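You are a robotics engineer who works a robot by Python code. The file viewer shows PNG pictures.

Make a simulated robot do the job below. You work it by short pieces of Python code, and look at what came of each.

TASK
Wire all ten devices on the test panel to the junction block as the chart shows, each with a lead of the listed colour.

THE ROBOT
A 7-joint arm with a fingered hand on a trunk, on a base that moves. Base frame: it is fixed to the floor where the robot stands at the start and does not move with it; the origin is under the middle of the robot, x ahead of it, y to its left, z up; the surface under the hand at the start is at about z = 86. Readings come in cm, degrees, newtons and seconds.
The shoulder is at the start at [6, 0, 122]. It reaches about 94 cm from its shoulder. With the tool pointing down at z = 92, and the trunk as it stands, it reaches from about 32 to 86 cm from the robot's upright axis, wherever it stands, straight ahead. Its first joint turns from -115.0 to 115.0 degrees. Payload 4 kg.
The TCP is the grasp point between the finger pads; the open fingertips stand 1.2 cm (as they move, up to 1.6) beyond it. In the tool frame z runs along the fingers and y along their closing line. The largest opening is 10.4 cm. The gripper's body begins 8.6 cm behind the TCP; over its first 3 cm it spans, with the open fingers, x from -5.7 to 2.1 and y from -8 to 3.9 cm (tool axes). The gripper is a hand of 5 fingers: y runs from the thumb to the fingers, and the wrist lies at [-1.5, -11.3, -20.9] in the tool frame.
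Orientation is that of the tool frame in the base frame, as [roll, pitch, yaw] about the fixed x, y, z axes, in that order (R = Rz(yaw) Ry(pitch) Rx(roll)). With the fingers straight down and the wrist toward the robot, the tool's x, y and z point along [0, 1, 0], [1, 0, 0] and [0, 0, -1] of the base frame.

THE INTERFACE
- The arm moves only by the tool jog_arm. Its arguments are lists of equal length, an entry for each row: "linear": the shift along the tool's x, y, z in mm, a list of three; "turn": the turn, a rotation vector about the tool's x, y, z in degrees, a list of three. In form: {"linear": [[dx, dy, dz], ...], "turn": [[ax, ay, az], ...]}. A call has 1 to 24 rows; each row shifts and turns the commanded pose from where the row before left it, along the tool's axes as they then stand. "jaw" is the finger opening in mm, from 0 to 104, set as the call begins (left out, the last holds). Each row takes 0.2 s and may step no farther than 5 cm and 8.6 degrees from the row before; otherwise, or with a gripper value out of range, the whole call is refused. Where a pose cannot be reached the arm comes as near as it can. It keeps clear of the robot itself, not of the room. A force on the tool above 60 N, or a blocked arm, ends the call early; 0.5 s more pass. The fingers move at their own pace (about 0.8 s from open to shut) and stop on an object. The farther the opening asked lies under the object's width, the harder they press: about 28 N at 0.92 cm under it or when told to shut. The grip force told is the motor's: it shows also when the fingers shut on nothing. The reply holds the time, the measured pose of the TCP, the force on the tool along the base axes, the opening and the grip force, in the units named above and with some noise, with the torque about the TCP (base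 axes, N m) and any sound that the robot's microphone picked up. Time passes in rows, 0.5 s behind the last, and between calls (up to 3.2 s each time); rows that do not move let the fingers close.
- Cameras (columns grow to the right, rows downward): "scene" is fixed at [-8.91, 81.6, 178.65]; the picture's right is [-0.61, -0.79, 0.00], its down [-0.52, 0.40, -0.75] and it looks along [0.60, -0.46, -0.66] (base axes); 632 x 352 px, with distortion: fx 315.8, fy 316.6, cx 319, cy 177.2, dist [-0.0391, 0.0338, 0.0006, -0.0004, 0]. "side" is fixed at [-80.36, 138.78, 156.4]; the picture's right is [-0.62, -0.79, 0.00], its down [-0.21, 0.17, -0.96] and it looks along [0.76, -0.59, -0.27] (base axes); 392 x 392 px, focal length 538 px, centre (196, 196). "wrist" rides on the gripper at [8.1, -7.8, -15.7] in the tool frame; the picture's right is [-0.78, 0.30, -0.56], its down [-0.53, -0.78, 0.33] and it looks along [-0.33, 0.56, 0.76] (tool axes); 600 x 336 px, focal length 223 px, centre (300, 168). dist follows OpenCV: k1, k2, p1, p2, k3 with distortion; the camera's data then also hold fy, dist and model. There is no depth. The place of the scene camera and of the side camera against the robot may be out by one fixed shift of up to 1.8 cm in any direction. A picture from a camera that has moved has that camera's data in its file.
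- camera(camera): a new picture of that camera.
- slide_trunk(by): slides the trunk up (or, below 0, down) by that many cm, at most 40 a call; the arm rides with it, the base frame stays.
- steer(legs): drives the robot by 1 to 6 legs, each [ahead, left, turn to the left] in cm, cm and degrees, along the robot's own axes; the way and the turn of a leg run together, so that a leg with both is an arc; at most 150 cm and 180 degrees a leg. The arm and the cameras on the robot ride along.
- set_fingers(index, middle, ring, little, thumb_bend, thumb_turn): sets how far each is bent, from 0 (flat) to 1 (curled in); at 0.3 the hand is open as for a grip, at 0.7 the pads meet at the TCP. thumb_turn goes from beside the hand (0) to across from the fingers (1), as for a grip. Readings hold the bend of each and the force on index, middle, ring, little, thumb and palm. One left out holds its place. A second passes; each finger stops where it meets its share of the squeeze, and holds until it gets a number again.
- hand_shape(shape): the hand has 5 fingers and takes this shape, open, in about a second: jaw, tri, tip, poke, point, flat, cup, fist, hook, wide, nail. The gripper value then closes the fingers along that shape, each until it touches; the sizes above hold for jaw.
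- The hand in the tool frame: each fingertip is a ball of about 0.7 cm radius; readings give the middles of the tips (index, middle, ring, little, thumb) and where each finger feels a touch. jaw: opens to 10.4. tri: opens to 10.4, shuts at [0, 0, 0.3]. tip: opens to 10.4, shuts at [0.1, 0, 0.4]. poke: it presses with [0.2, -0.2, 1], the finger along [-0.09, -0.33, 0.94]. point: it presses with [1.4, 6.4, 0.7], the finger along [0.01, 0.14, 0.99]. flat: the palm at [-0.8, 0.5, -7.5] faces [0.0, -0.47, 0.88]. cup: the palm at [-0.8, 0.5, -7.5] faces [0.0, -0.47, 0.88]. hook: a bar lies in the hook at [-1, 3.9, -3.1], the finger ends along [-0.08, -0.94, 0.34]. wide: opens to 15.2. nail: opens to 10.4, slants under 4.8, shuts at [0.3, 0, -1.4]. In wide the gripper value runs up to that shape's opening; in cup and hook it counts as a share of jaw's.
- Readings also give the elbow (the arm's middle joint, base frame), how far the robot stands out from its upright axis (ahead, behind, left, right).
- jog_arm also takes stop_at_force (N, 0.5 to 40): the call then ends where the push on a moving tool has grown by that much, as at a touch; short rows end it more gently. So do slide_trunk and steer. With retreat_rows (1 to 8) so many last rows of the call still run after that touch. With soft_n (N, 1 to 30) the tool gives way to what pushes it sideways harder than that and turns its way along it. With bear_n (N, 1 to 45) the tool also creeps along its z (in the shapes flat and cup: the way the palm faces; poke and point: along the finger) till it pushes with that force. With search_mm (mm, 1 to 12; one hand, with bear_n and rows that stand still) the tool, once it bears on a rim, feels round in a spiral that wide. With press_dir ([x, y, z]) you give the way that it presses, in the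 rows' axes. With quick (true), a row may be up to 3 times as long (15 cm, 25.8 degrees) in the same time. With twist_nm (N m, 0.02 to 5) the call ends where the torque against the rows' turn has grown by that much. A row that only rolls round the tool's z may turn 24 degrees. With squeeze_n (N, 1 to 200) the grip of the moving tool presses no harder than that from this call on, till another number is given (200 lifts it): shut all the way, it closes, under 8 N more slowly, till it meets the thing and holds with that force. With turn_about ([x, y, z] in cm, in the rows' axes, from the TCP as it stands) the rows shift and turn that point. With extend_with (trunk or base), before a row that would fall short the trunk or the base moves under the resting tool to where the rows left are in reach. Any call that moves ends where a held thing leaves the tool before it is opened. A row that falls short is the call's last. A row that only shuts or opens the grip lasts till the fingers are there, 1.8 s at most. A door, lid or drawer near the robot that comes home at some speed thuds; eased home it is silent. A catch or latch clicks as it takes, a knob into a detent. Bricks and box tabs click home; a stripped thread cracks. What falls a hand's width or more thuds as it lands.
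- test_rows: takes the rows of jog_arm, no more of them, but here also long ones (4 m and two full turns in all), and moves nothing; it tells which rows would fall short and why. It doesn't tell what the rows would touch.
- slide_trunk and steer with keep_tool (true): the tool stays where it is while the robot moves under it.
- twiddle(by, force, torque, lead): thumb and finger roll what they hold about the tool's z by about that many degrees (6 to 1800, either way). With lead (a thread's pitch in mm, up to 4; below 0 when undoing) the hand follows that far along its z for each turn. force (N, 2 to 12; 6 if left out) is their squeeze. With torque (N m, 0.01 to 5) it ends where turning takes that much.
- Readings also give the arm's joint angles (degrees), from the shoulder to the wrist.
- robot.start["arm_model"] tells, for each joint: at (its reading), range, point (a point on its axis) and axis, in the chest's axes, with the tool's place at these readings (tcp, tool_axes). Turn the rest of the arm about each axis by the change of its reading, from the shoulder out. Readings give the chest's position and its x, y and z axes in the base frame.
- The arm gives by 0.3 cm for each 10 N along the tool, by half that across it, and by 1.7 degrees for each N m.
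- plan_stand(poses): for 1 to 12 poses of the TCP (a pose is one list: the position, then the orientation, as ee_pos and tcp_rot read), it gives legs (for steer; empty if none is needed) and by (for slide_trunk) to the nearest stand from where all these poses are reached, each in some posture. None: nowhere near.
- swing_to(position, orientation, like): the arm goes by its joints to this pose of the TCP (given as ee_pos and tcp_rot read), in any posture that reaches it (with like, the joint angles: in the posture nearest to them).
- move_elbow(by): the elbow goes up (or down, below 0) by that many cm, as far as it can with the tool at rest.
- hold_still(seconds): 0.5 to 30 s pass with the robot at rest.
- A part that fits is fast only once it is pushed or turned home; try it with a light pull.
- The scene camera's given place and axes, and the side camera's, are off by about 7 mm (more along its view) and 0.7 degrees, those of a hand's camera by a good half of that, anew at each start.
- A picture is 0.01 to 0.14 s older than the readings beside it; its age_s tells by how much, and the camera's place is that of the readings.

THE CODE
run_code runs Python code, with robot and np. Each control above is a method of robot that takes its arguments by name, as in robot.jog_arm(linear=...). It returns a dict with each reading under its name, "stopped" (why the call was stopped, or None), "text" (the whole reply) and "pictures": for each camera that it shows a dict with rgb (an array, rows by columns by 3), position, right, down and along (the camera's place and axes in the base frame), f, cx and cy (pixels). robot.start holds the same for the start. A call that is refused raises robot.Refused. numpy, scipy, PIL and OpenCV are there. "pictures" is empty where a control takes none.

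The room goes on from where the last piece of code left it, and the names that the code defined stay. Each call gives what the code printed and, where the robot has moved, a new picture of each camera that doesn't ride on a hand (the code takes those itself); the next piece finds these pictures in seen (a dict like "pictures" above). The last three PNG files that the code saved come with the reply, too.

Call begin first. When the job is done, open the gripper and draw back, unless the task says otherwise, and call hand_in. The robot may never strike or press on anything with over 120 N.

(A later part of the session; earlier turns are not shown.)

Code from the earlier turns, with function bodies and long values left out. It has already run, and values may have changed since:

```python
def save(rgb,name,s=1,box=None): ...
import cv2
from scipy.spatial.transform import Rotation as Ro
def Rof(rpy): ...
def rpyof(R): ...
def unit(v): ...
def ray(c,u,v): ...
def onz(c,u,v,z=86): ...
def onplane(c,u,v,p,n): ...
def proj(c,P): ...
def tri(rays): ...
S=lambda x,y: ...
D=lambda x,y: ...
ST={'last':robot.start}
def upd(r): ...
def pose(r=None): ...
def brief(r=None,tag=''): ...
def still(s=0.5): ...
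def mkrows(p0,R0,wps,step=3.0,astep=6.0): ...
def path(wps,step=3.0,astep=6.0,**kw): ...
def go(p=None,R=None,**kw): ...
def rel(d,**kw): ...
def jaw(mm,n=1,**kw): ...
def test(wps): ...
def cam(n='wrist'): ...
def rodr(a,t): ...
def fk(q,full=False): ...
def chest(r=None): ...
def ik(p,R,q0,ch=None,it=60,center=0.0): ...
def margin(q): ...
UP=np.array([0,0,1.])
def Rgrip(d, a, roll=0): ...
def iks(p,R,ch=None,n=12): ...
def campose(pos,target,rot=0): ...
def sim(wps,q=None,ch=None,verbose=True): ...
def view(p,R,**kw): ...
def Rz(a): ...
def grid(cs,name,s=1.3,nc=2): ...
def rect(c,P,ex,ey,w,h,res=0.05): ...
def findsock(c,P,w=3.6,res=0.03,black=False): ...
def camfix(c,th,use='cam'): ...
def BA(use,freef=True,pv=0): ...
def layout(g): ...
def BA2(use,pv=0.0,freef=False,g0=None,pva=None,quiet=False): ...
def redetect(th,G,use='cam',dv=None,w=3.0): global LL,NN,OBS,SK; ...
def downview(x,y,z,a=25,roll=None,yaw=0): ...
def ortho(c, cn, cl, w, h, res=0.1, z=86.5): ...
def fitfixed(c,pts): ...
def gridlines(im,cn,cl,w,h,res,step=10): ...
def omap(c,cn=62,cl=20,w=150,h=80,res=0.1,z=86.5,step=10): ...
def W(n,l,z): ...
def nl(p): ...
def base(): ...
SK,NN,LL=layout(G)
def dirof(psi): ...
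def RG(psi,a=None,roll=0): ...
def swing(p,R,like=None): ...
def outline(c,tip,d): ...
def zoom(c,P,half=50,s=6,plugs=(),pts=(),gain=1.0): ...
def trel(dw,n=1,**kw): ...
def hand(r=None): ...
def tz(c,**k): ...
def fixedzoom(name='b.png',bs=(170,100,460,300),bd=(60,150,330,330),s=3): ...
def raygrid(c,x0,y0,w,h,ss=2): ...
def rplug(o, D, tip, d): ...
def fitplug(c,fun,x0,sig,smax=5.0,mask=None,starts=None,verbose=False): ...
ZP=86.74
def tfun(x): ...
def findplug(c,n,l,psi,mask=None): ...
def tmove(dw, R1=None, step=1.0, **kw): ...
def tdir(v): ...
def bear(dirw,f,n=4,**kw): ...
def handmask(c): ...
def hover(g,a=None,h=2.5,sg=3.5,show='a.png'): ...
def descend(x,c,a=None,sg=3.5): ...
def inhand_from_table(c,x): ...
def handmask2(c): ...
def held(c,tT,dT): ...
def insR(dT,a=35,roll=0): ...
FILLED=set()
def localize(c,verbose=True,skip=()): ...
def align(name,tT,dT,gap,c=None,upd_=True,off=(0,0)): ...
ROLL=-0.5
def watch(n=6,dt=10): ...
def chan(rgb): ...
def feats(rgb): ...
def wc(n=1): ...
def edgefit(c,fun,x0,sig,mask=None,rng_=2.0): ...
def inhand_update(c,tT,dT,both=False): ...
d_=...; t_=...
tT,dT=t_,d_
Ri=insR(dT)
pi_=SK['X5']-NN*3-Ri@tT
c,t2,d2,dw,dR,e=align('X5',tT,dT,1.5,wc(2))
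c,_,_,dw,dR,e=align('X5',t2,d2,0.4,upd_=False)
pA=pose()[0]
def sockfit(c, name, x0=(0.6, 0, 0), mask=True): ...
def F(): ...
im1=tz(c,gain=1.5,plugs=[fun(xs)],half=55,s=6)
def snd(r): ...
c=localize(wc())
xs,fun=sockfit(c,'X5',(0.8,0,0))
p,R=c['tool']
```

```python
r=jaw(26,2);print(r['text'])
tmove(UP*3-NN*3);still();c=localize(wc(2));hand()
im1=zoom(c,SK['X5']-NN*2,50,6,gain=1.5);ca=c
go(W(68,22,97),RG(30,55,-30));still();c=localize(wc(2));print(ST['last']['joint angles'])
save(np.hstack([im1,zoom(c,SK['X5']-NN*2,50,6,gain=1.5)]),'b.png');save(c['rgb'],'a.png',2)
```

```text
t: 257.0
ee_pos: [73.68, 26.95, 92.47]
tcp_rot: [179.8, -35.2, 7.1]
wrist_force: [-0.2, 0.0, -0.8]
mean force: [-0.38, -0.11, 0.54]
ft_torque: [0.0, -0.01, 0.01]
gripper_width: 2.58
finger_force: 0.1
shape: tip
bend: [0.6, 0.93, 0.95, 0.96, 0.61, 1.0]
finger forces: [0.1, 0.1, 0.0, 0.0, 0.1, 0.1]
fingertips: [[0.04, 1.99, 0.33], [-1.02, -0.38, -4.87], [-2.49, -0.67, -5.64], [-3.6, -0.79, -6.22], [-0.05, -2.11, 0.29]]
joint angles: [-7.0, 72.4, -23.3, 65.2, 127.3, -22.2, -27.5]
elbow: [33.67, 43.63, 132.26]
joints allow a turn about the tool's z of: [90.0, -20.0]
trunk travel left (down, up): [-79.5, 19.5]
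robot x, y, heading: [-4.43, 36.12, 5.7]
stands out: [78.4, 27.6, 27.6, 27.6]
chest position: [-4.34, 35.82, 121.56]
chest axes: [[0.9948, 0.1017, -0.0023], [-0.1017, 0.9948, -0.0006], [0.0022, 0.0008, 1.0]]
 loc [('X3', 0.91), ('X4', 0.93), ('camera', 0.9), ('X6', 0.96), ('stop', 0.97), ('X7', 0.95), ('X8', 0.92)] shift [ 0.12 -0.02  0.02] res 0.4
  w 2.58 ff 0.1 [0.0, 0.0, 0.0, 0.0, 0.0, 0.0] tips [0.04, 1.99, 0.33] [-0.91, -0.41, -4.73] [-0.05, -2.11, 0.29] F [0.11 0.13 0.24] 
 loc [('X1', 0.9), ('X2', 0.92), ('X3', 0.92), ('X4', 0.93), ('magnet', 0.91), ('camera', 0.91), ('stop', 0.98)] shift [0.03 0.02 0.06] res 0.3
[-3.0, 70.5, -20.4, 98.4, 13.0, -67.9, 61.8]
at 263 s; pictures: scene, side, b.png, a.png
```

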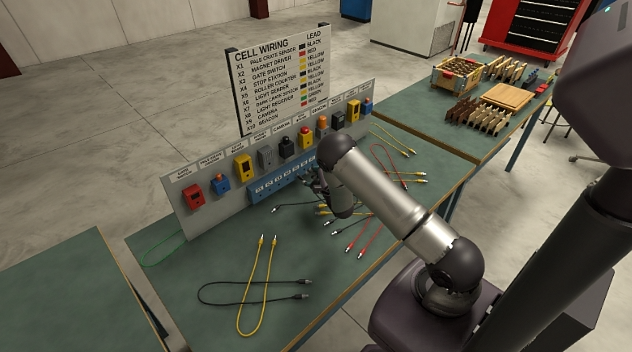

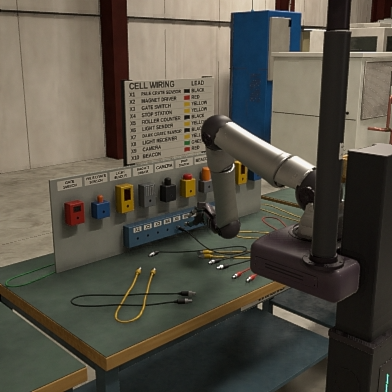

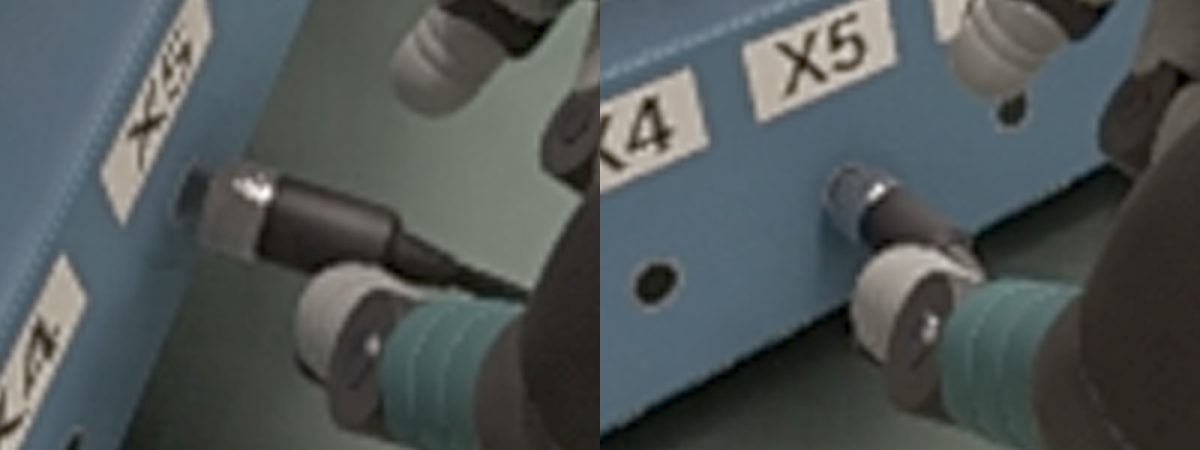

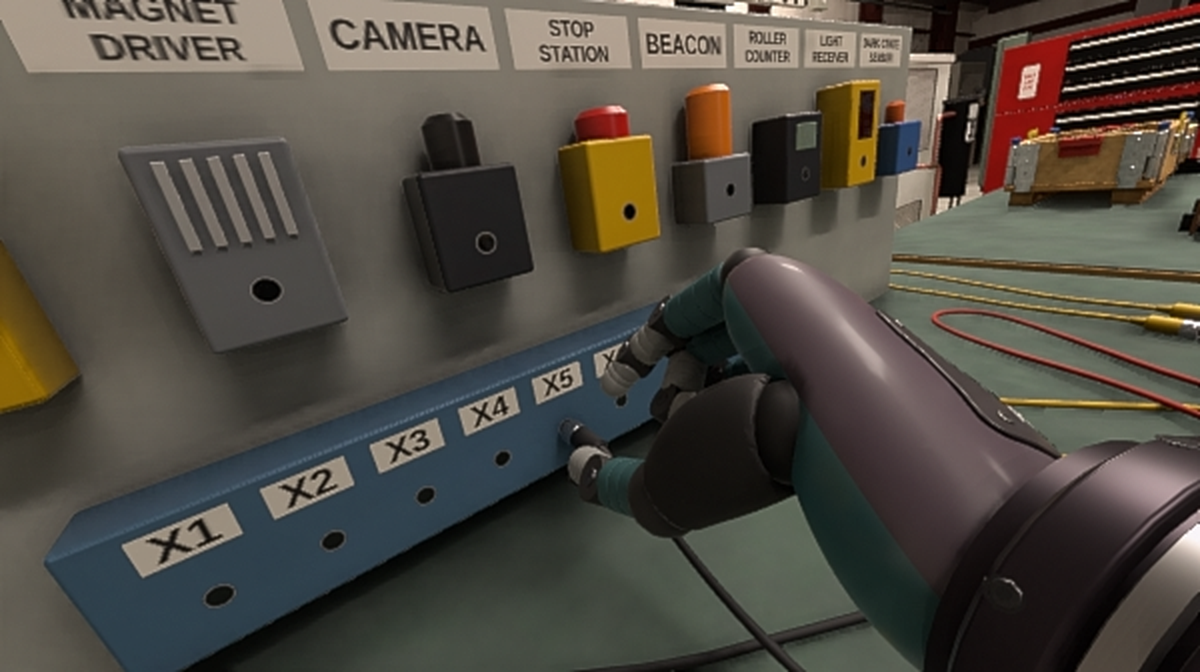

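```python
cb=c
xs,fun=sockfit(ca,'X5',(0.7,0,0),mask=False);print(xs)
ims=[]
for cc in(ca,cb): ims.append(zoom(cc,SK['X5']-NN*2,40,8,gain=1.5,plugs=[fun(xs)]))
save(np.hstack(ims),'b.png')
r=ST['last'];print(nl(np.array(r['elbow'])),nl(pose()[0]+pose()[1]@np.array([-1.5,-11.3,-20.9])))
```

```text
[0.66 0.04 1.5 ]
[ 37.92  37.62 133.32] [ 44.77  26.11 100.78]
at 263 s; pictures: b.png
```

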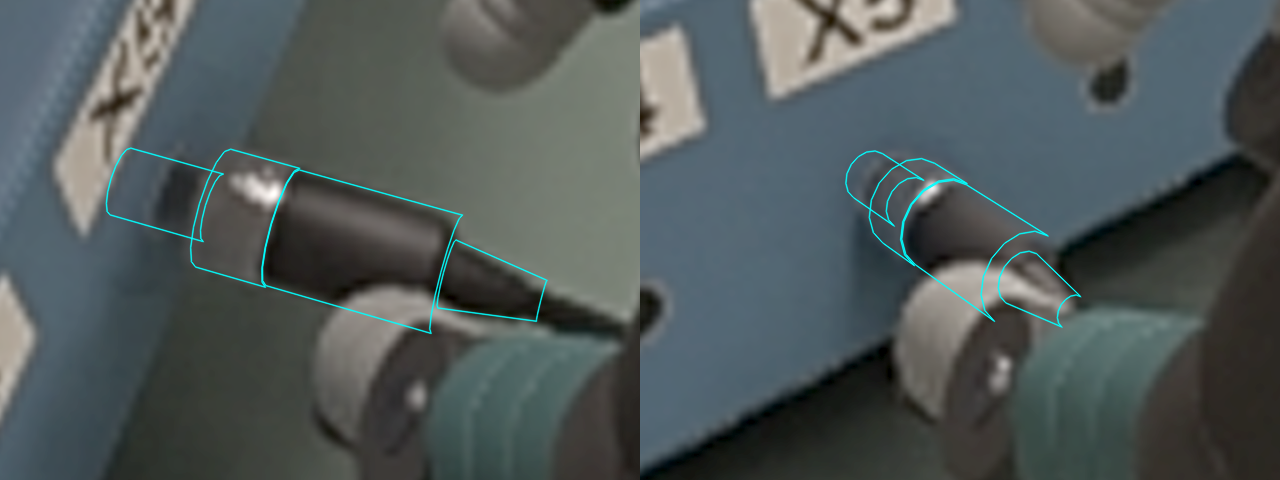

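```python
MID=np.array([0.08,0.08,0.3])
R0i=RG(0,35,0)
go(W(68,21,97),R0i);print(ST['last']['joint angles'])
tgt=SK['X5']+NN*(0.66-5.4)
go(tgt-R0i@MID+UP*2,R0i);still();c=localize(wc());p,R=c['tool']
tmove(tgt-R0i@MID-p,R0i@R.T,step=0.5,stop_at_force=4)
r=jaw(5,4,squeeze_n=20);still();hand();print(ST['last'].get('touch'))
c=localize(wc());im1=tz(c,gain=1.5,half=55,s=6);pA=pose()[0];print(nl(c['tool'][0]+c['tool'][1]@MID-SK['X5']))
for i in range(10):
    r=trel(NN*0.25,2,stop_at_force=12);f_=F()
    print(i,nl(pose()[0]-pA),f_,r['stopped'] and r['stopped'][:50],snd(r),snd(ST['last']),ST['last']['gripper_width'])
    if r['stopped'] or -f_[0]>22 or abs(f_[2])>5 or (pose()[0]-pA)@NN>1.4: break
c=localize(wc());xs,fun=sockfit(c,'X5',(0.8,0,0));print(xs);hand()
save(np.hstack([im1,tz(c,gain=1.5,half=55,s=6)]),'b.png')
```

```text
[-11.2, 58.0, -22.5, 87.9, 104.4, -21.1, -5.0]
 loc [('X3', 0.92), ('X4', 0.92), ('camera', 0.78), ('X6', 0.93), ('stop', 0.97), ('X7', 0.97), ('X8', 0.96)] shift [-0.12 -0.01 -0.03] res 0.3
  w 0.29 ff 0.4 [0.0, 0.1, 0.0, 0.0, 0.0, 0.0] tips [0.13, 0.66, 0.39] [-0.89, -0.35, -4.93] [-0.02, -1.02, 0.31] F [-0.91 -0.51  0.58] 
None
 loc [('X3', 0.93), ('X4', 0.94), ('camera', 0.81), ('X6', 0.94), ('X7', 0.96), ('X8', 0.97)] shift [ 0.11  0.07 -0.06] res 0.7
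[-4.71  0.04  0.05]
0 [ 0.17 -0.14 -0.09] [-1.32 -0.05  0.15] None {} {} 0.3
1 [ 0.35 -0.07 -0.04] [-3.14 -0.7   0.73] None {} {} 0.31
2 [ 0.47 -0.08  0.01] [-6.02 -0.7   0.7 ] None {} {} 0.32
3 [ 0.6  -0.21 -0.09] [-10.46  -1.11   0.98] None {} {} 0.32
4 [ 0.7  -0.3  -0.02] [-13.71  -0.77   1.33] None {} {} 0.33
5 [ 1.2  -0.42  0.09] [-8.87 -1.01  2.38] None {} {} 0.33
6 [ 1.31 -0.2   0.22] [-10.82  -0.38   2.78] None {} {} 0.34
7 [ 1.46 -0.18 -0.01] [-11.5   -0.22   3.09] None {} {} 0.34
 loc [('X3', 0.9), ('X4', 0.92), ('camera', 0.8), ('X6', 0.94), ('X7', 0.95), ('X8', 0.92)] shift [0.01 0.11 0.02] res 1.2
[ 0.66  0.15 -2.48]
  w 0.34 ff 0.3 [4.1, 0.0, 0.0, 0.1, 8.4, 0.0] tips [0.15, 1.0, 0.5] [-0.95, -0.32, -4.93] [-0.68, -1.34, 0.33] F [-11.5   -0.22   3.09]
at 281 s; pictures: scene, side, b.png
```

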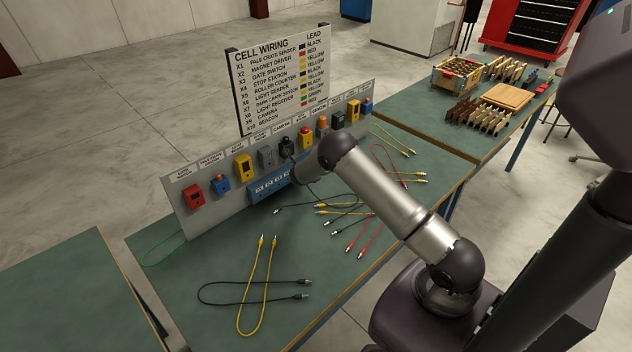

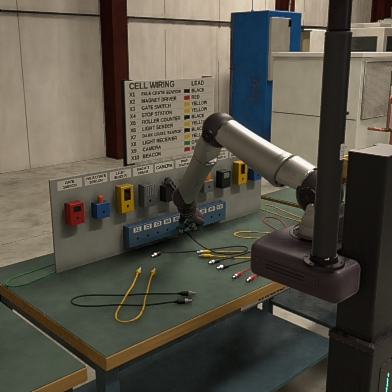

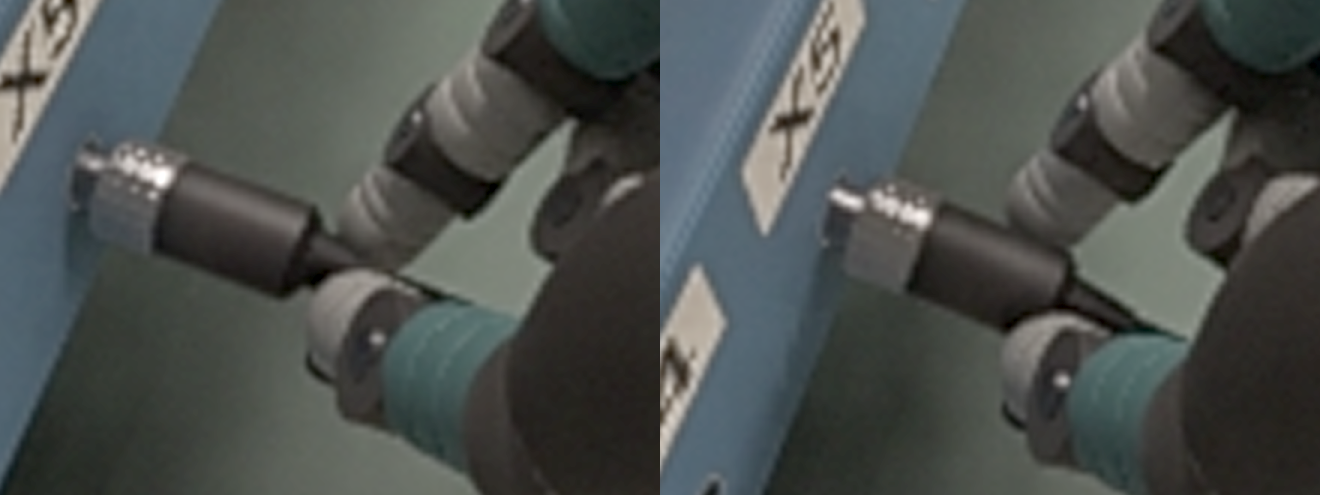

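```python
r=jaw(24,2);still();c=localize(wc(2));xs,fun=sockfit(c,'X5',(0.66,0,0));print(xs)
p,R=c['tool'];tgt=SK['X5']+NN*(xs[0]-3.4)
tmove(tgt-R0i@MID-p,R0i@R.T,step=0.5);still()
r=jaw(0,4,squeeze_n=14);print(F());hand();print(ST['last'].get('touch'))
c=localize(wc());im1=tz(c,gain=1.5,half=55,s=6);pA=pose()[0];print(nl(c['tool'][0]+c['tool'][1]@MID-SK['X5']))
for i in range(6):
    r=trel(-NN*0.1,1);f_=F()
    print(i,nl(pose()[0]-pA),f_,r['stopped'] and r['stopped'][:50],snd(r),snd(ST['last']),ST['last']['gripper_width'])
    if r['stopped'] or f_[0]>6 or (pose()[0]-pA)@NN<-0.35: break
c=localize(wc(2));xs,fun=sockfit(c,'X5',(0.6,0,0));print(xs);hand()
save(np.hstack([im1,tz(c,gain=1.5,half=55,s=6)]),'b.png')
ims=[zoom(k,SK[n],16,12,gain=2) for k,n in[(c,'camera'),(cb,'magnet'),(cb,'X1'),(cb,'X2')]]
save(np.hstack(ims),'a.png')
```

```text
loc [('X3', 0.91), ('X4', 0.92), ('camera', 0.78), ('X6', 0.93), ('X7', 0.96), ('X8', 0.94)] shift [-0.04  0.09  0.04] res 1.0
[ 0.67  0.12 -2.67]
[-0.11 -2.62 -0.18]
  w 0.76 ff 14.2 [15.2, 0.1, 0.0, 0.0, 12.6, 0.1] tips [0.11, 1.17, 0.51] [-0.81, -0.3, -5.83] [0.04, -1.18, 0.27] F [-0.11 -2.62 -0.18] 
[[0.06, 0.82, 0.36], None, None, None, [-0.01, -0.68, 0.28]]
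 loc [('X4', 0.86), ('camera', 0.81), ('X6', 0.94), ('X7', 0.94)] shift [0.04 0.05 0.02] res 0.6
[-2.04  0.01 -0.16]
0 [-0.04  0.01  0.  ] [ 1.99 -2.55 -0.19] None {} {} 0.76
1 [ 0.02 -0.06  0.01] [ 2.48 -2.87 -0.14] None {} {} 0.76
2 [-0.06 -0.    0.03] [ 4.71 -2.86 -0.02] None {} {} 0.76
3 [-0.09  0.01  0.06] [ 5.47 -2.49 -0.28] None {} {} 0.76
4 [-0.2  -0.09  0.03] [ 6.2  -2.69  0.15] None {} {} 0.76
 loc [('X4', 0.84), ('camera', 0.77), ('X6', 0.93), ('X7', 0.95)] shift [-0.05  0.11 -0.04] res 0.9
[ 0.64  0.01 -4.89]
  w 0.76 ff 13.6 [14.3, 0.0, 0.1, 0.0, 12.1, 0.0] tips [0.11, 1.17, 0.51] [-0.83, -0.19, -5.91] [0.14, -1.12, 0.38] F [ 6.2  -2.69  0.15]
at 293 s; pictures: scene, side, b.png, a.png
```

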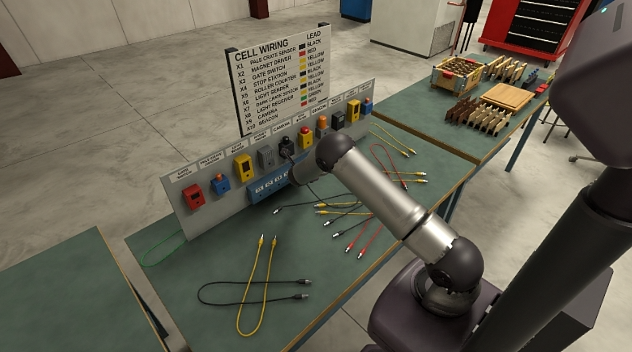

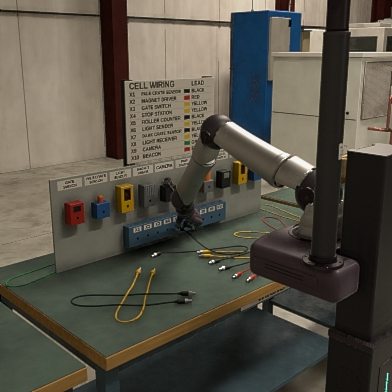

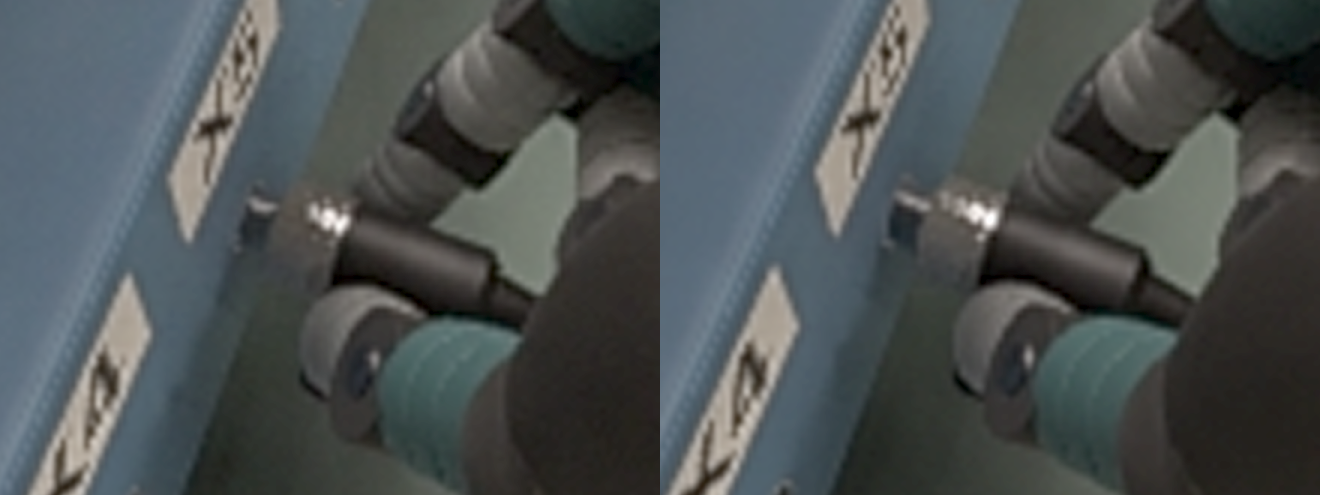

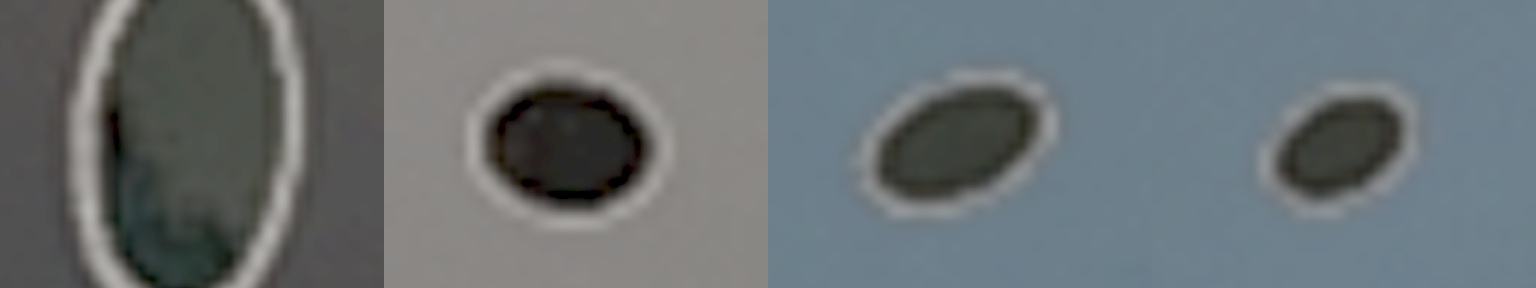

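```python
def neutral(axial=None,k=(0.045,0.06,0.06),n=4,tol=0.5):
    for i in range(n):
        f_=F();print('   neutral',f_)
        e=f_.copy();e[0]=0 if axial is None else f_[0]-axial
        if np.abs(e).max()<tol: break
        trel(W(*(e*np.array(k))),1)
    return f_
neutral(0,n=5)
c=localize(wc(2));xs,fun=sockfit(c,'X5',(0.6,0,0));print(xs);im1=tz(c,gain=1.5,half=55,s=6);pA=pose()[0]
for i in range(8):
    r=trel(-NN*0.1,1);f_=F()
    print(i,nl(pose()[0]-pA),f_,r['stopped'] and r['stopped'][:50],snd(r),snd(ST['last']),ST['last']['gripper_width'])
    if r['stopped'] or f_[0]>7 or (pose()[0]-pA)@NN<-0.35: break
c=localize(wc(2));xs,fun=sockfit(c,'X5',(0.6,0,0));print(xs);hand()
save(np.hstack([im1,tz(c,gain=1.5,half=55,s=6)]),'b.png')
```

```text
neutral [ 6.42 -2.98 -0.16]
   neutral [ 1.68 -1.04  0.08]
   neutral [ 0.43 -0.68  0.12]
   neutral [-0.28 -0.85 -0.09]
   neutral [ 0.34 -0.37  0.18]
 loc [('X4', 0.84), ('camera', 0.76), ('X6', 0.91), ('X7', 0.95)] shift [-0.03  0.01  0.15] res 0.6
[ 0.58  0.05 -3.25]
0 [-0.15  0.13  0.23] [ 2.03 -0.58  0.32] None {} {} 0.68
1 [-0.17  0.12  0.23] [ 2.5  -0.59 -0.01] None {} {} 0.68
2 [-0.35  0.07  0.1 ] [ 0.38  0.02 -0.35] None {} {} 0.68
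3 [-0.36  0.1   0.11] [ 0.31 -0.12 -0.02] None {} {} 0.68
 loc [('X4', 0.89), ('camera', 0.79), ('X6', 0.93), ('X7', 0.96), ('X8', 0.91)] shift [ 0.    0.16 -0.03] res 0.3
[ 0.73  0.07 -3.06]
  w 0.68 ff 13.9 [14.4, 0.0, 0.0, 0.1, 14.1, 0.0] tips [0.13, 1.09, 0.45] [-0.83, -0.19, -5.91] [-0.06, -1.25, 0.37] F [ 0.31 -0.12 -0.02]
at 301 s; pictures: scene, side, b.png
```

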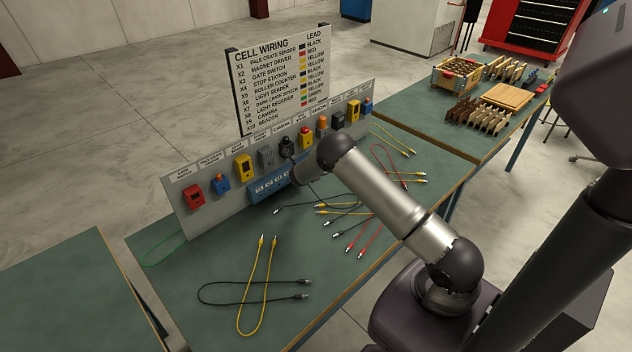

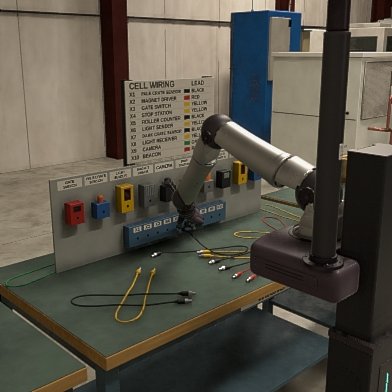

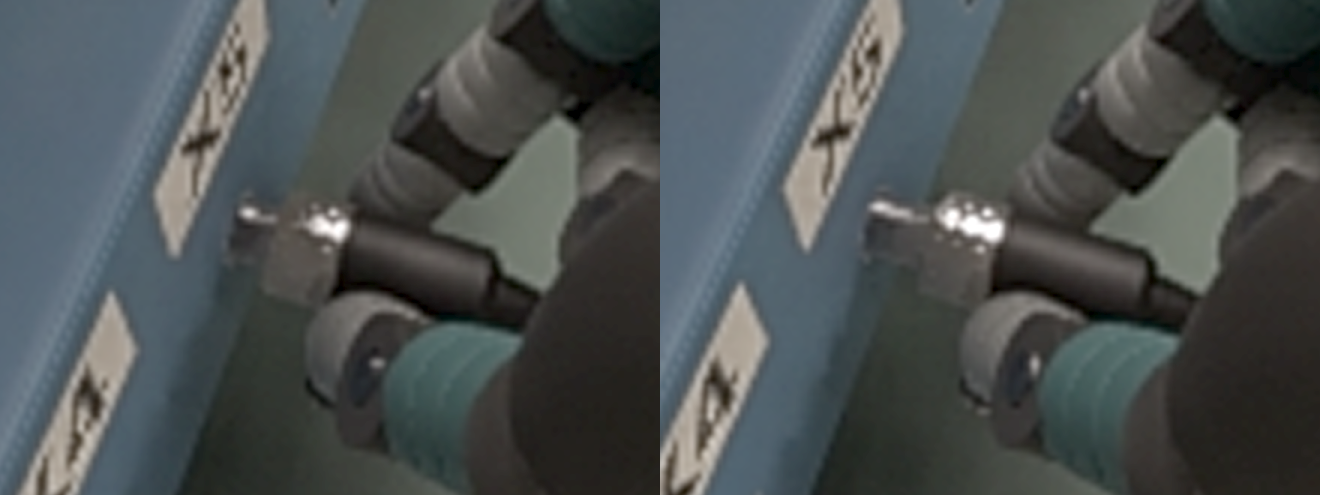

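```python
def sockfit(c,name,x0=(0.6,0,0),mask=True,depths=(0.2,0.5,0.8,1.1),pitch=0.0):
    def fun(x):
        d=unit(dirof(x[2])+UP*np.radians(pitch));return SK[name]+LL*x[1]+d*x[0],d
    hm=handmask2(c) if mask else np.zeros((336,600),bool)
    hm=hm.copy().astype(np.uint8)
    # hide what lies inside the socket
    q=proj(c,np.array([SK[name]+LL*1.5-NN*0.08,SK[name]-LL*1.5-NN*0.08,SK[name]-LL*1.5+NN*2,SK[name]+LL*1.5+NN*2]))
    cv2.fillPoly(hm,[q.round().astype(np.int32)],1)
    res=[edgefit(c,fun,np.array([d0,x0[1],x0[2]],float),[0.15,0.04,3],hm>0) for d0 in depths]
    res.sort(key=lambda r:r[1])
    return res[0][0],fun
xs,fun=sockfit(c,'X5');print(xs);p,R=c['tool'];print(nl(p+R@MID-SK['X5']))
save(np.hstack([tz(c,gain=1.8,half=40,s=9,plugs=[fun(xs)]),tz(c,gain=1.8,half=40,s=9,plugs=[fun([xs[0],0,0])])]),'b.png')
```

```text
[ 0.26  0.03 -3.63]
[-2.5  -0.22 -0.13]
at 301 s; pictures: b.png
```

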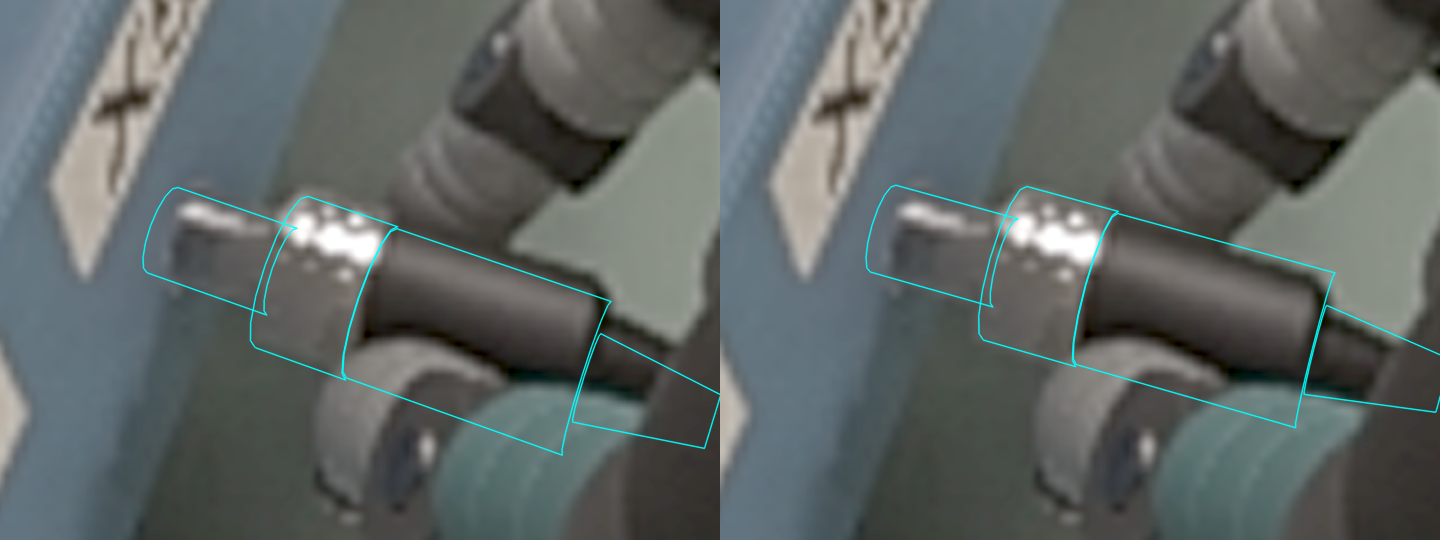

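```python
jaw(0,1,squeeze_n=22);trel(UP*0.08);pA=pose()[0]
for i in range(8):
    r=trel(NN*0.15,1);f_=F()
    print(i,nl(pose()[0]-pA),f_,snd(r),snd(ST['last']))
    if -f_[0]>8: break
c=localize(wc());print(sockfit(c,'X5')[0]);ims=[tz(c,gain=1.8,half=40,s=6)]
for nm,dv_ in [('up',UP*0.15),('mid',-UP*0.15),('dn',-UP*0.15),('mid',UP*0.15),('left',LL*0.15),('mid',-LL*0.15),('right',-LL*0.15),('mid',LL*0.15)]:
    r=trel(dv_,1);f_=F();print(nm,nl(pose()[0]-pA),f_,snd(r),snd(ST['last']))
c=localize(wc());print(sockfit(c,'X5')[0]);ims.append(tz(c,gain=1.8,half=40,s=6));hand()
save(np.hstack(ims),'b.png')
```

```text
0 [0.19 0.09 0.04] [-2.31 -0.64 -0.02] {} {}
1 [ 0.19  0.16 -0.09] [-3.7  -0.4   0.15] {} {}
2 [0.38 0.1  0.09] [-4.92 -0.26  0.21] {} {}
3 [ 0.28  0.02 -0.01] [-4.41 -0.3  -0.19] {} {}
4 [0.43 0.02 0.  ] [-7.36 -0.77 -0.18] {} {}
5 [ 0.49 -0.11  0.  ] [-9.36  0.21  0.23] {} {}
 loc [('X4', 0.85), ('camera', 0.73), ('X6', 0.93)] shift [-0.08  0.11  0.02] res 0.7
[ 0.68 -0.    0.9 ]
up [0.71 0.06 0.  ] [-8.98 -0.14 -1.13] {} {}
mid [0.68 0.07 0.09] [-8.    0.6   0.28] {} {}
dn [ 0.74  0.03 -0.09] [-7.91  0.44 -0.51] {} {}
mid [ 0.74  0.08 -0.04] [-8.05  0.92  0.13] {} {}
left [ 0.65  0.2  -0.03] [-9.08 -0.02 -0.21] {} {}
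mid [ 0.66  0.16 -0.05] [-8.38  1.13 -0.03] {} {}
right [ 0.66  0.13 -0.05] [-8.25  1.87  0.1 ] {} {}
mid [ 0.66  0.15 -0.05] [-7.86  0.84  0.02] {} {}
 loc [('X4', 0.87), ('camera', 0.8), ('X6', 0.93)] shift [ 0.01  0.11 -0.02] res 0.4
[ 0.75  0.01 -3.57]
  w 0.67 ff 22.0 [21.6, 0.1, 0.0, 0.0, 22.4, 0.0] tips [0.12, 1.09, 0.41] [-0.83, -0.19, -5.91] [-0.06, -1.24, 0.18] F [-7.86  0.84  0.02]
at 318 s; pictures: scene, side, b.png
```

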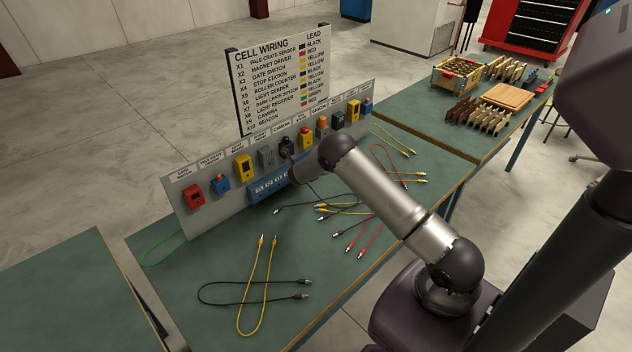

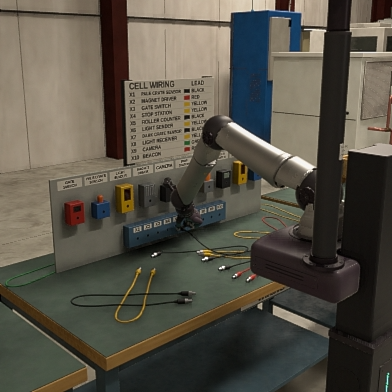

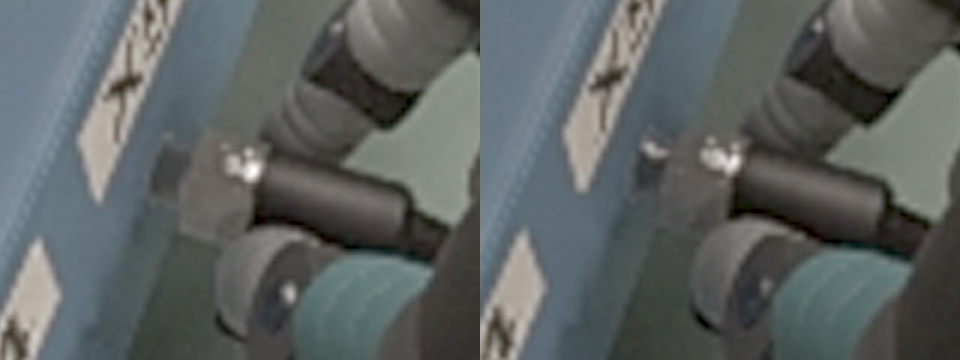

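```python
first=True
for i in range(6):
    r=trel(NN*0.25,1,**(dict(jaw=0,squeeze_n=200) if first else {}));first=False
    f_=nl(np.array(r['wrist_force']))
    print(i,nl(pose()[0]-pA),f_,snd(r),r['stopped'],r['finger forces'])
    if -f_[0]>21 or abs(f_[2])>4 or r['stopped']: break
c=localize(wc());print(sockfit(c,'X5')[0]);hand()
save(tz(c,gain=1.8,half=40,s=8),'b.png')
```

```text
0 [ 0.71  0.09 -0.12] [-11.59   1.68  -0.5 ] {} None [26.4, 0.0, 0.0, 0.0, 28.0, 0.0]
1 [ 0.97  0.18 -0.08] [-10.08   0.72  -0.3 ] {'heard': 'snap'} None [26.8, 0.0, 0.1, 0.1, 28.1, 0.0]
2 [ 1.12  0.09 -0.02] [-14.14   2.34   1.2 ] {} None [26.4, 0.0, 0.0, 0.0, 28.9, 0.1]
3 [1.24 0.04 0.03] [-17.83   3.61   2.7 ] {} None [26.6, 0.0, 0.0, 0.0, 30.0, 0.0]
4 [ 1.35 -0.01  0.13] [-18.51   2.78   3.1 ] {} None [26.4, 0.0, 0.0, 0.1, 30.0, 0.0]
5 [1.53 0.09 0.14] [-22.85   2.62   2.5 ] {} None [26.1, 0.0, 0.0, 0.1, 30.7, 0.0]
 loc [('X4', 0.93), ('camera', 0.81)] shift [-0.02  0.05  0.  ] res 0.4
[ 1.14 -0.02  1.47]
  w 0.55 ff 27.9 [26.1, 0.0, 0.0, 0.1, 30.7, 0.0] tips [0.12, 1.09, 0.41] [-0.83, -0.19, -5.91] [-0.38, -1.2, 0.17] F [-22.85   2.62   2.5 ]
at 322 s; pictures: scene, side, b.png
```

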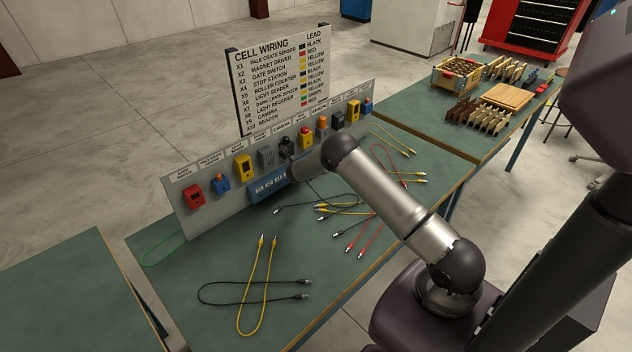

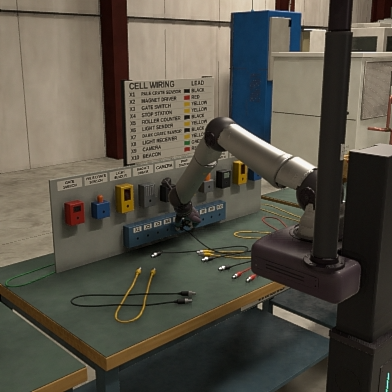

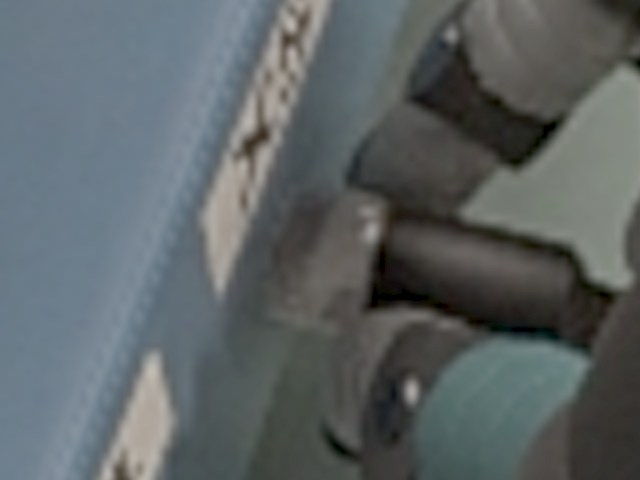

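```python
trel(-NN*0.9,2,jaw=0,squeeze_n=14);neutral(0,n=5);pA=pose()[0]
for i in range(5):
    r=trel(-NN*0.12,1);f_=F();print(i,nl(pose()[0]-pA),f_,snd(r),snd(ST['last']))
    if f_[0]>4.5: break
neutral(0,n=2,tol=1)
jaw(26,2);tmove(UP*3-NN*3);still();c=localize(wc(2));print(sockfit(c,'X5')[0]);FILLED.add('X5')
save(zoom(c,SK['X5']-NN*2,50,6,gain=1.5),'b.png')
go(*downview(52,30,124,25,30));still();c=wc();print(ST['last']['joint angles'])
save(omap(c,56,20,80,56,0.06,86.5,5),'a.png')
```

```text
neutral [-8.39  0.45  0.75]
   neutral [-3.38 -1.19 -0.78]
   neutral [3.55 0.49 0.27]
   neutral [ 2.3  -0.06  1.08]
   neutral [1.8  0.81 0.06]
0 [ 0.04 -0.14  0.16] [-1.67 -2.75  1.59] {} {}
1 [-0.09 -0.05  0.04] [ 0.18 -2.15  1.69] {} {}
2 [-0.14 -0.01  0.02] [ 1.05 -2.51  1.28] {} {}
3 [-0.26  0.11  0.04] [ 1.91 -0.38  0.8 ] {} {}
4 [-0.32  0.09  0.15] [ 5.01 -0.86  0.25] {} {}
   neutral [ 5.28 -1.74  0.01]
   neutral [ 2.99 -0.58  0.53]
 loc [('X3', 0.9), ('X4', 0.88), ('camera', 0.84), ('X6', 0.94), ('stop', 0.97), ('X7', 0.96), ('X8', 0.95)] shift [-0.03  0.13  0.  ] res 0.9
[1.02 0.02 3.34]
[31.0, 29.3, 22.4, 110.7, 140.8, -24.8, -55.4]
at 344 s; pictures: scene, side, b.png, a.png
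```

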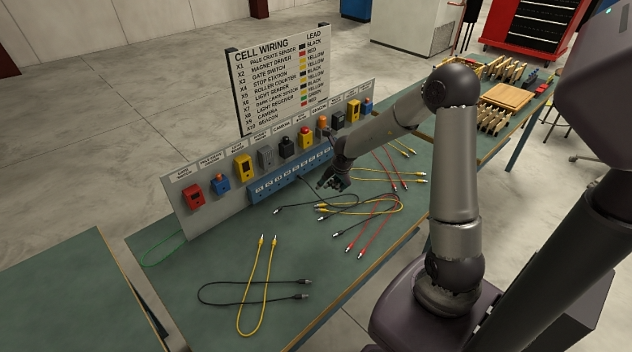

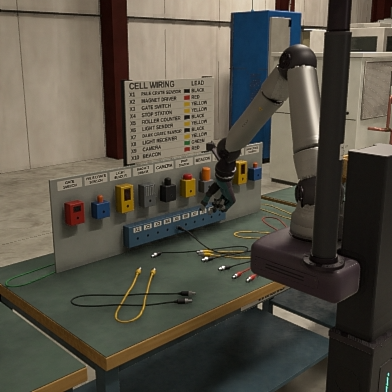

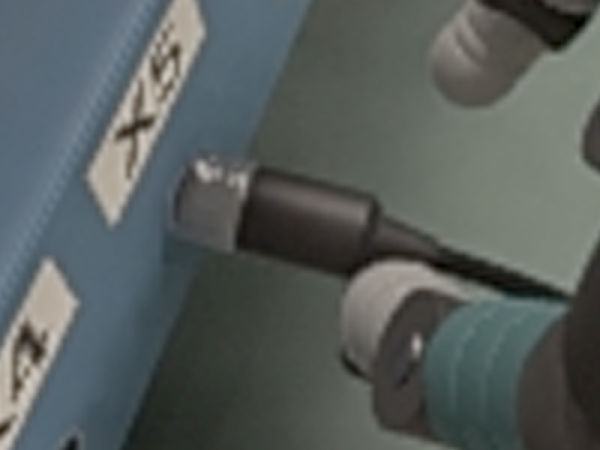

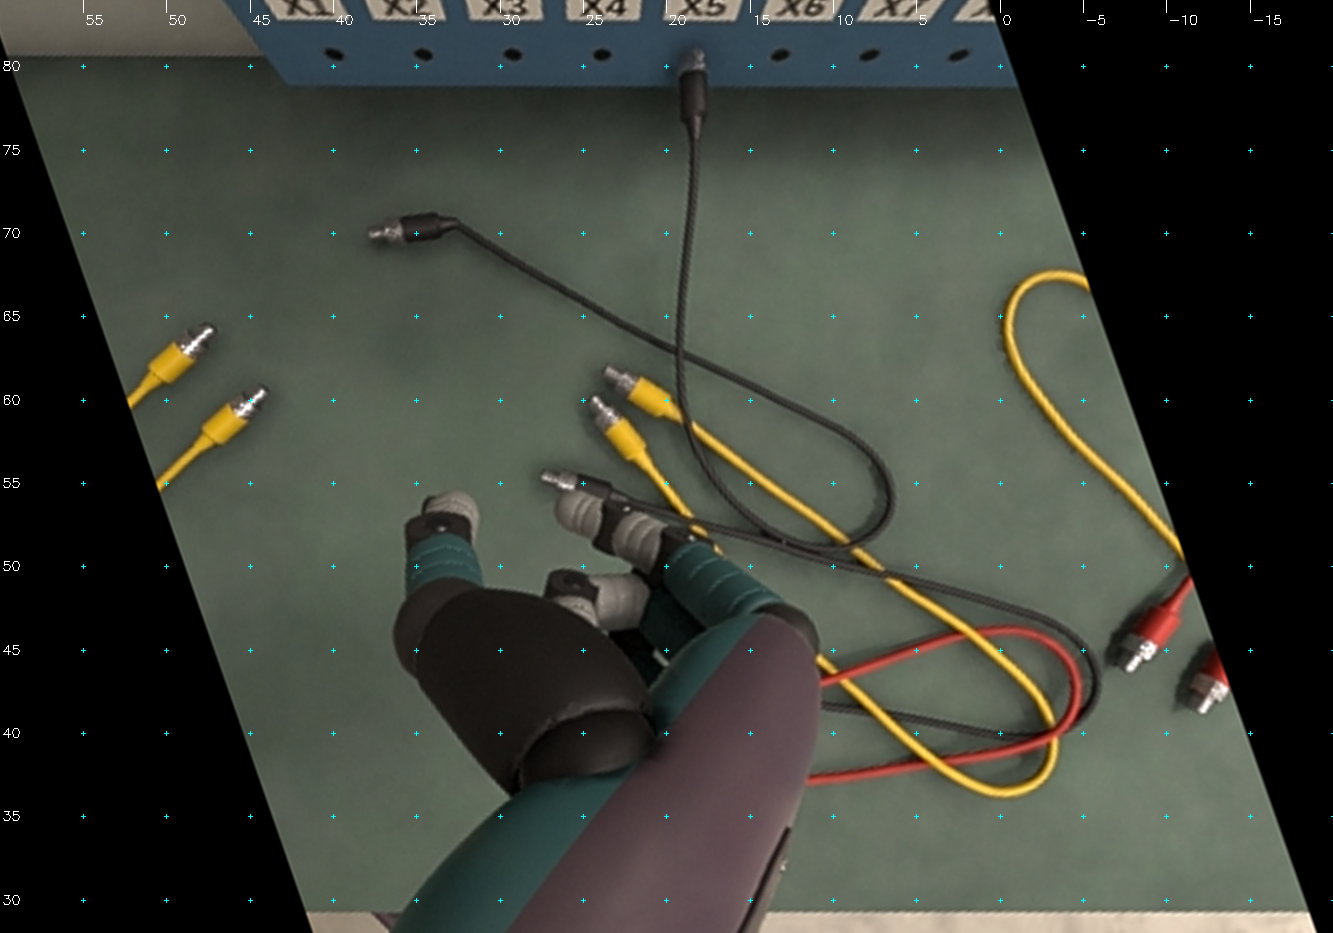

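```python
HS=[((8.2,-7.85,-15.6),2.3),((5,-9,-17),1.5),((-1.5,-11.3,-20.9),5.0),((-1.5,-7,-15),4.3),((-1.5,-2.5,-10),4.3),((-1.5,1.5,-7.5),3.5),((0.3,3.6,-3.5),1.2),((-1.0,3.2,-3.2),1.2),((-4.3,2.8,-4.6),1.2),((0,-3.2,-3.5),1.7)]
HP=np.array([h[0] for h in HS]);HR=np.array([h[1] for h in HS])
BOX=[((29.3,-50,80),(98,85,86)),((80.8,-34,86),(82.5,68.3,117.5)),((77.1,-7,89),(81,41.5,96.8)),((77.1,-29.5,102),(81,64,112.5)),((81,-6,117),(85,41,147)),((26,-200,80),(98,-53,89)),((26,90,80),(98,200,86))]
BL=np.array([b[0] for b in BOX]);BH=np.array([b[1] for b in BOX])
def clear_pts(P,Rr):
    Q=np.c_[P@NN,P@LL,P[:,2]]
    d=np.linalg.norm(np.maximum(np.maximum(BL[None]-Q[:,None],Q[:,None]-BH[None]),0),axis=2)-Rr[:,None]
    return d.min(1)
def clearance(q,ch=None):
    cp,cR=ch if ch is not None else chest()
    p,R,pts,ax=fk(q,True);p=cp+cR@p;R=cR@R;pts=pts@cR.T+cp
    arm=np.array([pts[3]+(pts[5]-pts[3])*t for t in(0,0.3,0.6)]+[pts[1]+(pts[3]-pts[1])*0.6])
    return clear_pts(arm,np.array([7.5,6,5.5,7])).min(),clear_pts(p+HP@R.T,HR).min(),p,pts
def simpath(q,p0,R0,wps,ch=None,center=0.0):
    mm=999;me=0;ca=ch_=999;ez=999;j6=999;trav=0
    for p1,R1 in wps:
        rv=Ro.from_matrix(R0.T@R1).as_rotvec();p1=np.array(p1,float)
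        n=int(max(1,np.linalg.norm(p1-p0)/4,np.degrees(np.linalg.norm(rv))/8))
        for i in range(1,n+1):
            qo=q;q,e,pts=ik(p0+(p1-p0)*i/n,R0@Ro.from_rotvec(rv*i/n).as_matrix(),q,ch,it=14,center=center)
            a,h,_,_=clearance(q,ch);ca=min(ca,a);ch_=min(ch_,h);mm=min(mm,margin(q));me=max(me,e);ez=min(ez,pts[3][2]);trav+=np.abs(q-qo).max()
        p0,R0=p1,R1
    return dict(q=q,margin=mm,err=me,arm=ca,hand=ch_,elbow=ez,trav=trav)
def options(p0,R0,wps,ch=None,n=24,show=True):
    out=[]
    for q,m,el,wr in iks(p0,R0,ch,n):
        if m<8 or el[2]<118: continue
        s=simpath(q,p0,R0,wps,ch);s['q0']=q
        s['score']=min(s['margin'],40)+min(s['elbow']-115,25)*1.2-s['err']*500-s['trav']*0.03+min(s['arm'],10)
        out.append(s)
    out.sort(key=lambda s:-s['score'])
    if show:
        for s in out[:4]: print('  ',s['q0'].round(0),'->',s['q'].round(0),{k:round(float(v),2) for k,v in s.items() if k not in('q','q0')})
    return out
def swingcheck(q1):
    q0=np.array(ST['last']['joint angles']);r=[clearance(q0+(q1-q0)*t) for t in np.linspace(0,1,25)]
    return min(x[0] for x in r),min(x[1] for x in r),min(x[2][2] for x in r),max(x[2]@NN for x in r)
def yawpath(pa,psia,pb,psib,a=None,roll=None):
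    n=int(max(1,np.ceil(abs(psib-psia)/45)));roll=ROLL if roll is None else roll
    return [(pa+(pb-pa)*k/n,RG(psia+(psib-psia)*k/n,a,roll)) for k in range(1,n+1)]
def findplug(c,n,l,psi,mask=None):
    x,f=fitplug(c,tfun,[n,l,psi],[0.4,0.4,8],mask=mask,starts=[(0,0,0),(1,1,0),(-1,1,0),(1,-1,0),(-1,-1,0)])
    d=dirof(x[2]);s=dirof(x[2]+90);B=W(x[0],x[1],ZP)
    def fun(y):
        dd=dirof(x[2]+y[2]);return B+d*(y[0]+1.0)+s*y[1]+dd*2.25,dd
    y,f2=edgefit(c,fun,np.zeros(3),[0.1,0.08,2.5],mask)
    tip,dd=fun(y);b=nl(tip-dd*3.25)
    return np.array([b[0],b[1],x[2]+y[2]]),f
print(findplug(c,70.4,34.6,97))
h0=W(54,34,106)
wps=[(W(70.4,34.5,87),RG(97)),(W(66,33,100),RG(97))]+yawpath(W(66,33,100),97,W(54,14,116),20)+yawpath(W(54,14,116),20,W(63,-12,96),-45)+[(W(64,-13,87),RG(-45))]
op=options(h0,RG(97),wps);print(swingcheck(op[0]['q0']))
```

```text
(array([70.24, 34.55, 94.04]), np.float64(0.10735704540048305))
   [-11.  46. -45. 105.  96.  70. -80.] -> [ 26.  92. -12.  27. 135. -54. -32.] {'margin': 24.74, 'err': 0.0, 'arm': 18.49, 'hand': 1.04, 'elbow': 120.03, 'trav': 244.6, 'score': 32.99}
   [ 60.  48.  49. 105.  31.  24. -50.] -> [ 34.  93.  21.  27.  99. -61. -28.] {'margin': 24.74, 'err': 0.0, 'arm': 18.32, 'hand': 1.05, 'elbow': 119.63, 'trav': 238.31, 'score': 32.66}
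   [  1.  40. -28. 105. -92. -60. 100.] -> [ 24.  93. -20.  27. -36.  53. 146.] {'margin': 24.17, 'err': 0.0, 'arm': 18.36, 'hand': 1.05, 'elbow': 119.7, 'trav': 236.26, 'score': 32.24}
   [ 74.  74.  78. 105. -51.  30.  15.] -> [ 16. 100. -65.  27.  18.  51. 133.] {'margin': 24.74, 'err': 0.0, 'arm': 16.11, 'hand': 1.05, 'elbow': 114.1, 'trav': 294.63, 'score': 24.33}
(np.float64(36.96665617947247), np.float64(13.269572874527821), np.float64(104.23229056144902), np.float64(60.81598591587729))
at 344 s; pictures: none, as the robot has not moved
```

```python
def basemove(l=None,n=None,**kw):
    b=base();dl=0 if l is None else l-b[1];dn=0 if n is None else n-b[0]
    a=np.radians(b[2])
    r=upd(robot.steer(legs=[[float(dn*np.cos(a)+dl*np.sin(a)),float(-dn*np.sin(a)+dl*np.cos(a)),0]],**kw));print('base',base(),r['stopped'])
    return r
go(W(50,32,106));basemove(16,-1)
h0=W(54,30,106)
op=options(h0,RG(97),wps);print(swingcheck(op[0]['q0']))
```

```text
base [ -1.11  16.35   0.06 121.43] None
   [ 43.  48.  54. 111.  26.   4. -32.] -> [ 20.  80.  18.  56. 102. -68.  -2.] {'margin': 31.53, 'err': 0.0, 'arm': 19.15, 'hand': 1.04, 'elbow': 125.57, 'trav': 225.51, 'score': 47.1}
   [-24.  37. -31. 111. -77. -48. 103.] -> [-11.  90. -51.  56.   4.  48. 148.] {'margin': 24.12, 'err': 0.0, 'arm': 18.32, 'hand': 1.05, 'elbow': 121.53, 'trav': 213.57, 'score': 35.2}
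   [ 49.  55.  63. 111. -64.   7.  53.] -> [-16. 101. -74.  56.  37.  52. 133.] {'margin': 31.51, 'err': 0.0, 'arm': 16.45, 'hand': 1.06, 'elbow': 114.95, 'trav': 302.99, 'score': 31.93}
   [ 46.  51.  59. 111. -33.   4.  25.] -> [-17. 106. -84.  56.  51.  56. 128.] {'margin': 31.51, 'err': 0.0, 'arm': 15.1, 'hand': 1.05, 'elbow': 111.56, 'trav': 293.94, 'score': 28.13}
(np.float64(39.41244080416416), np.float64(17.080584224364618), np.float64(104.7986694815572), np.float64(55.696029363223104))
at 347 s; pictures: scene, side
```

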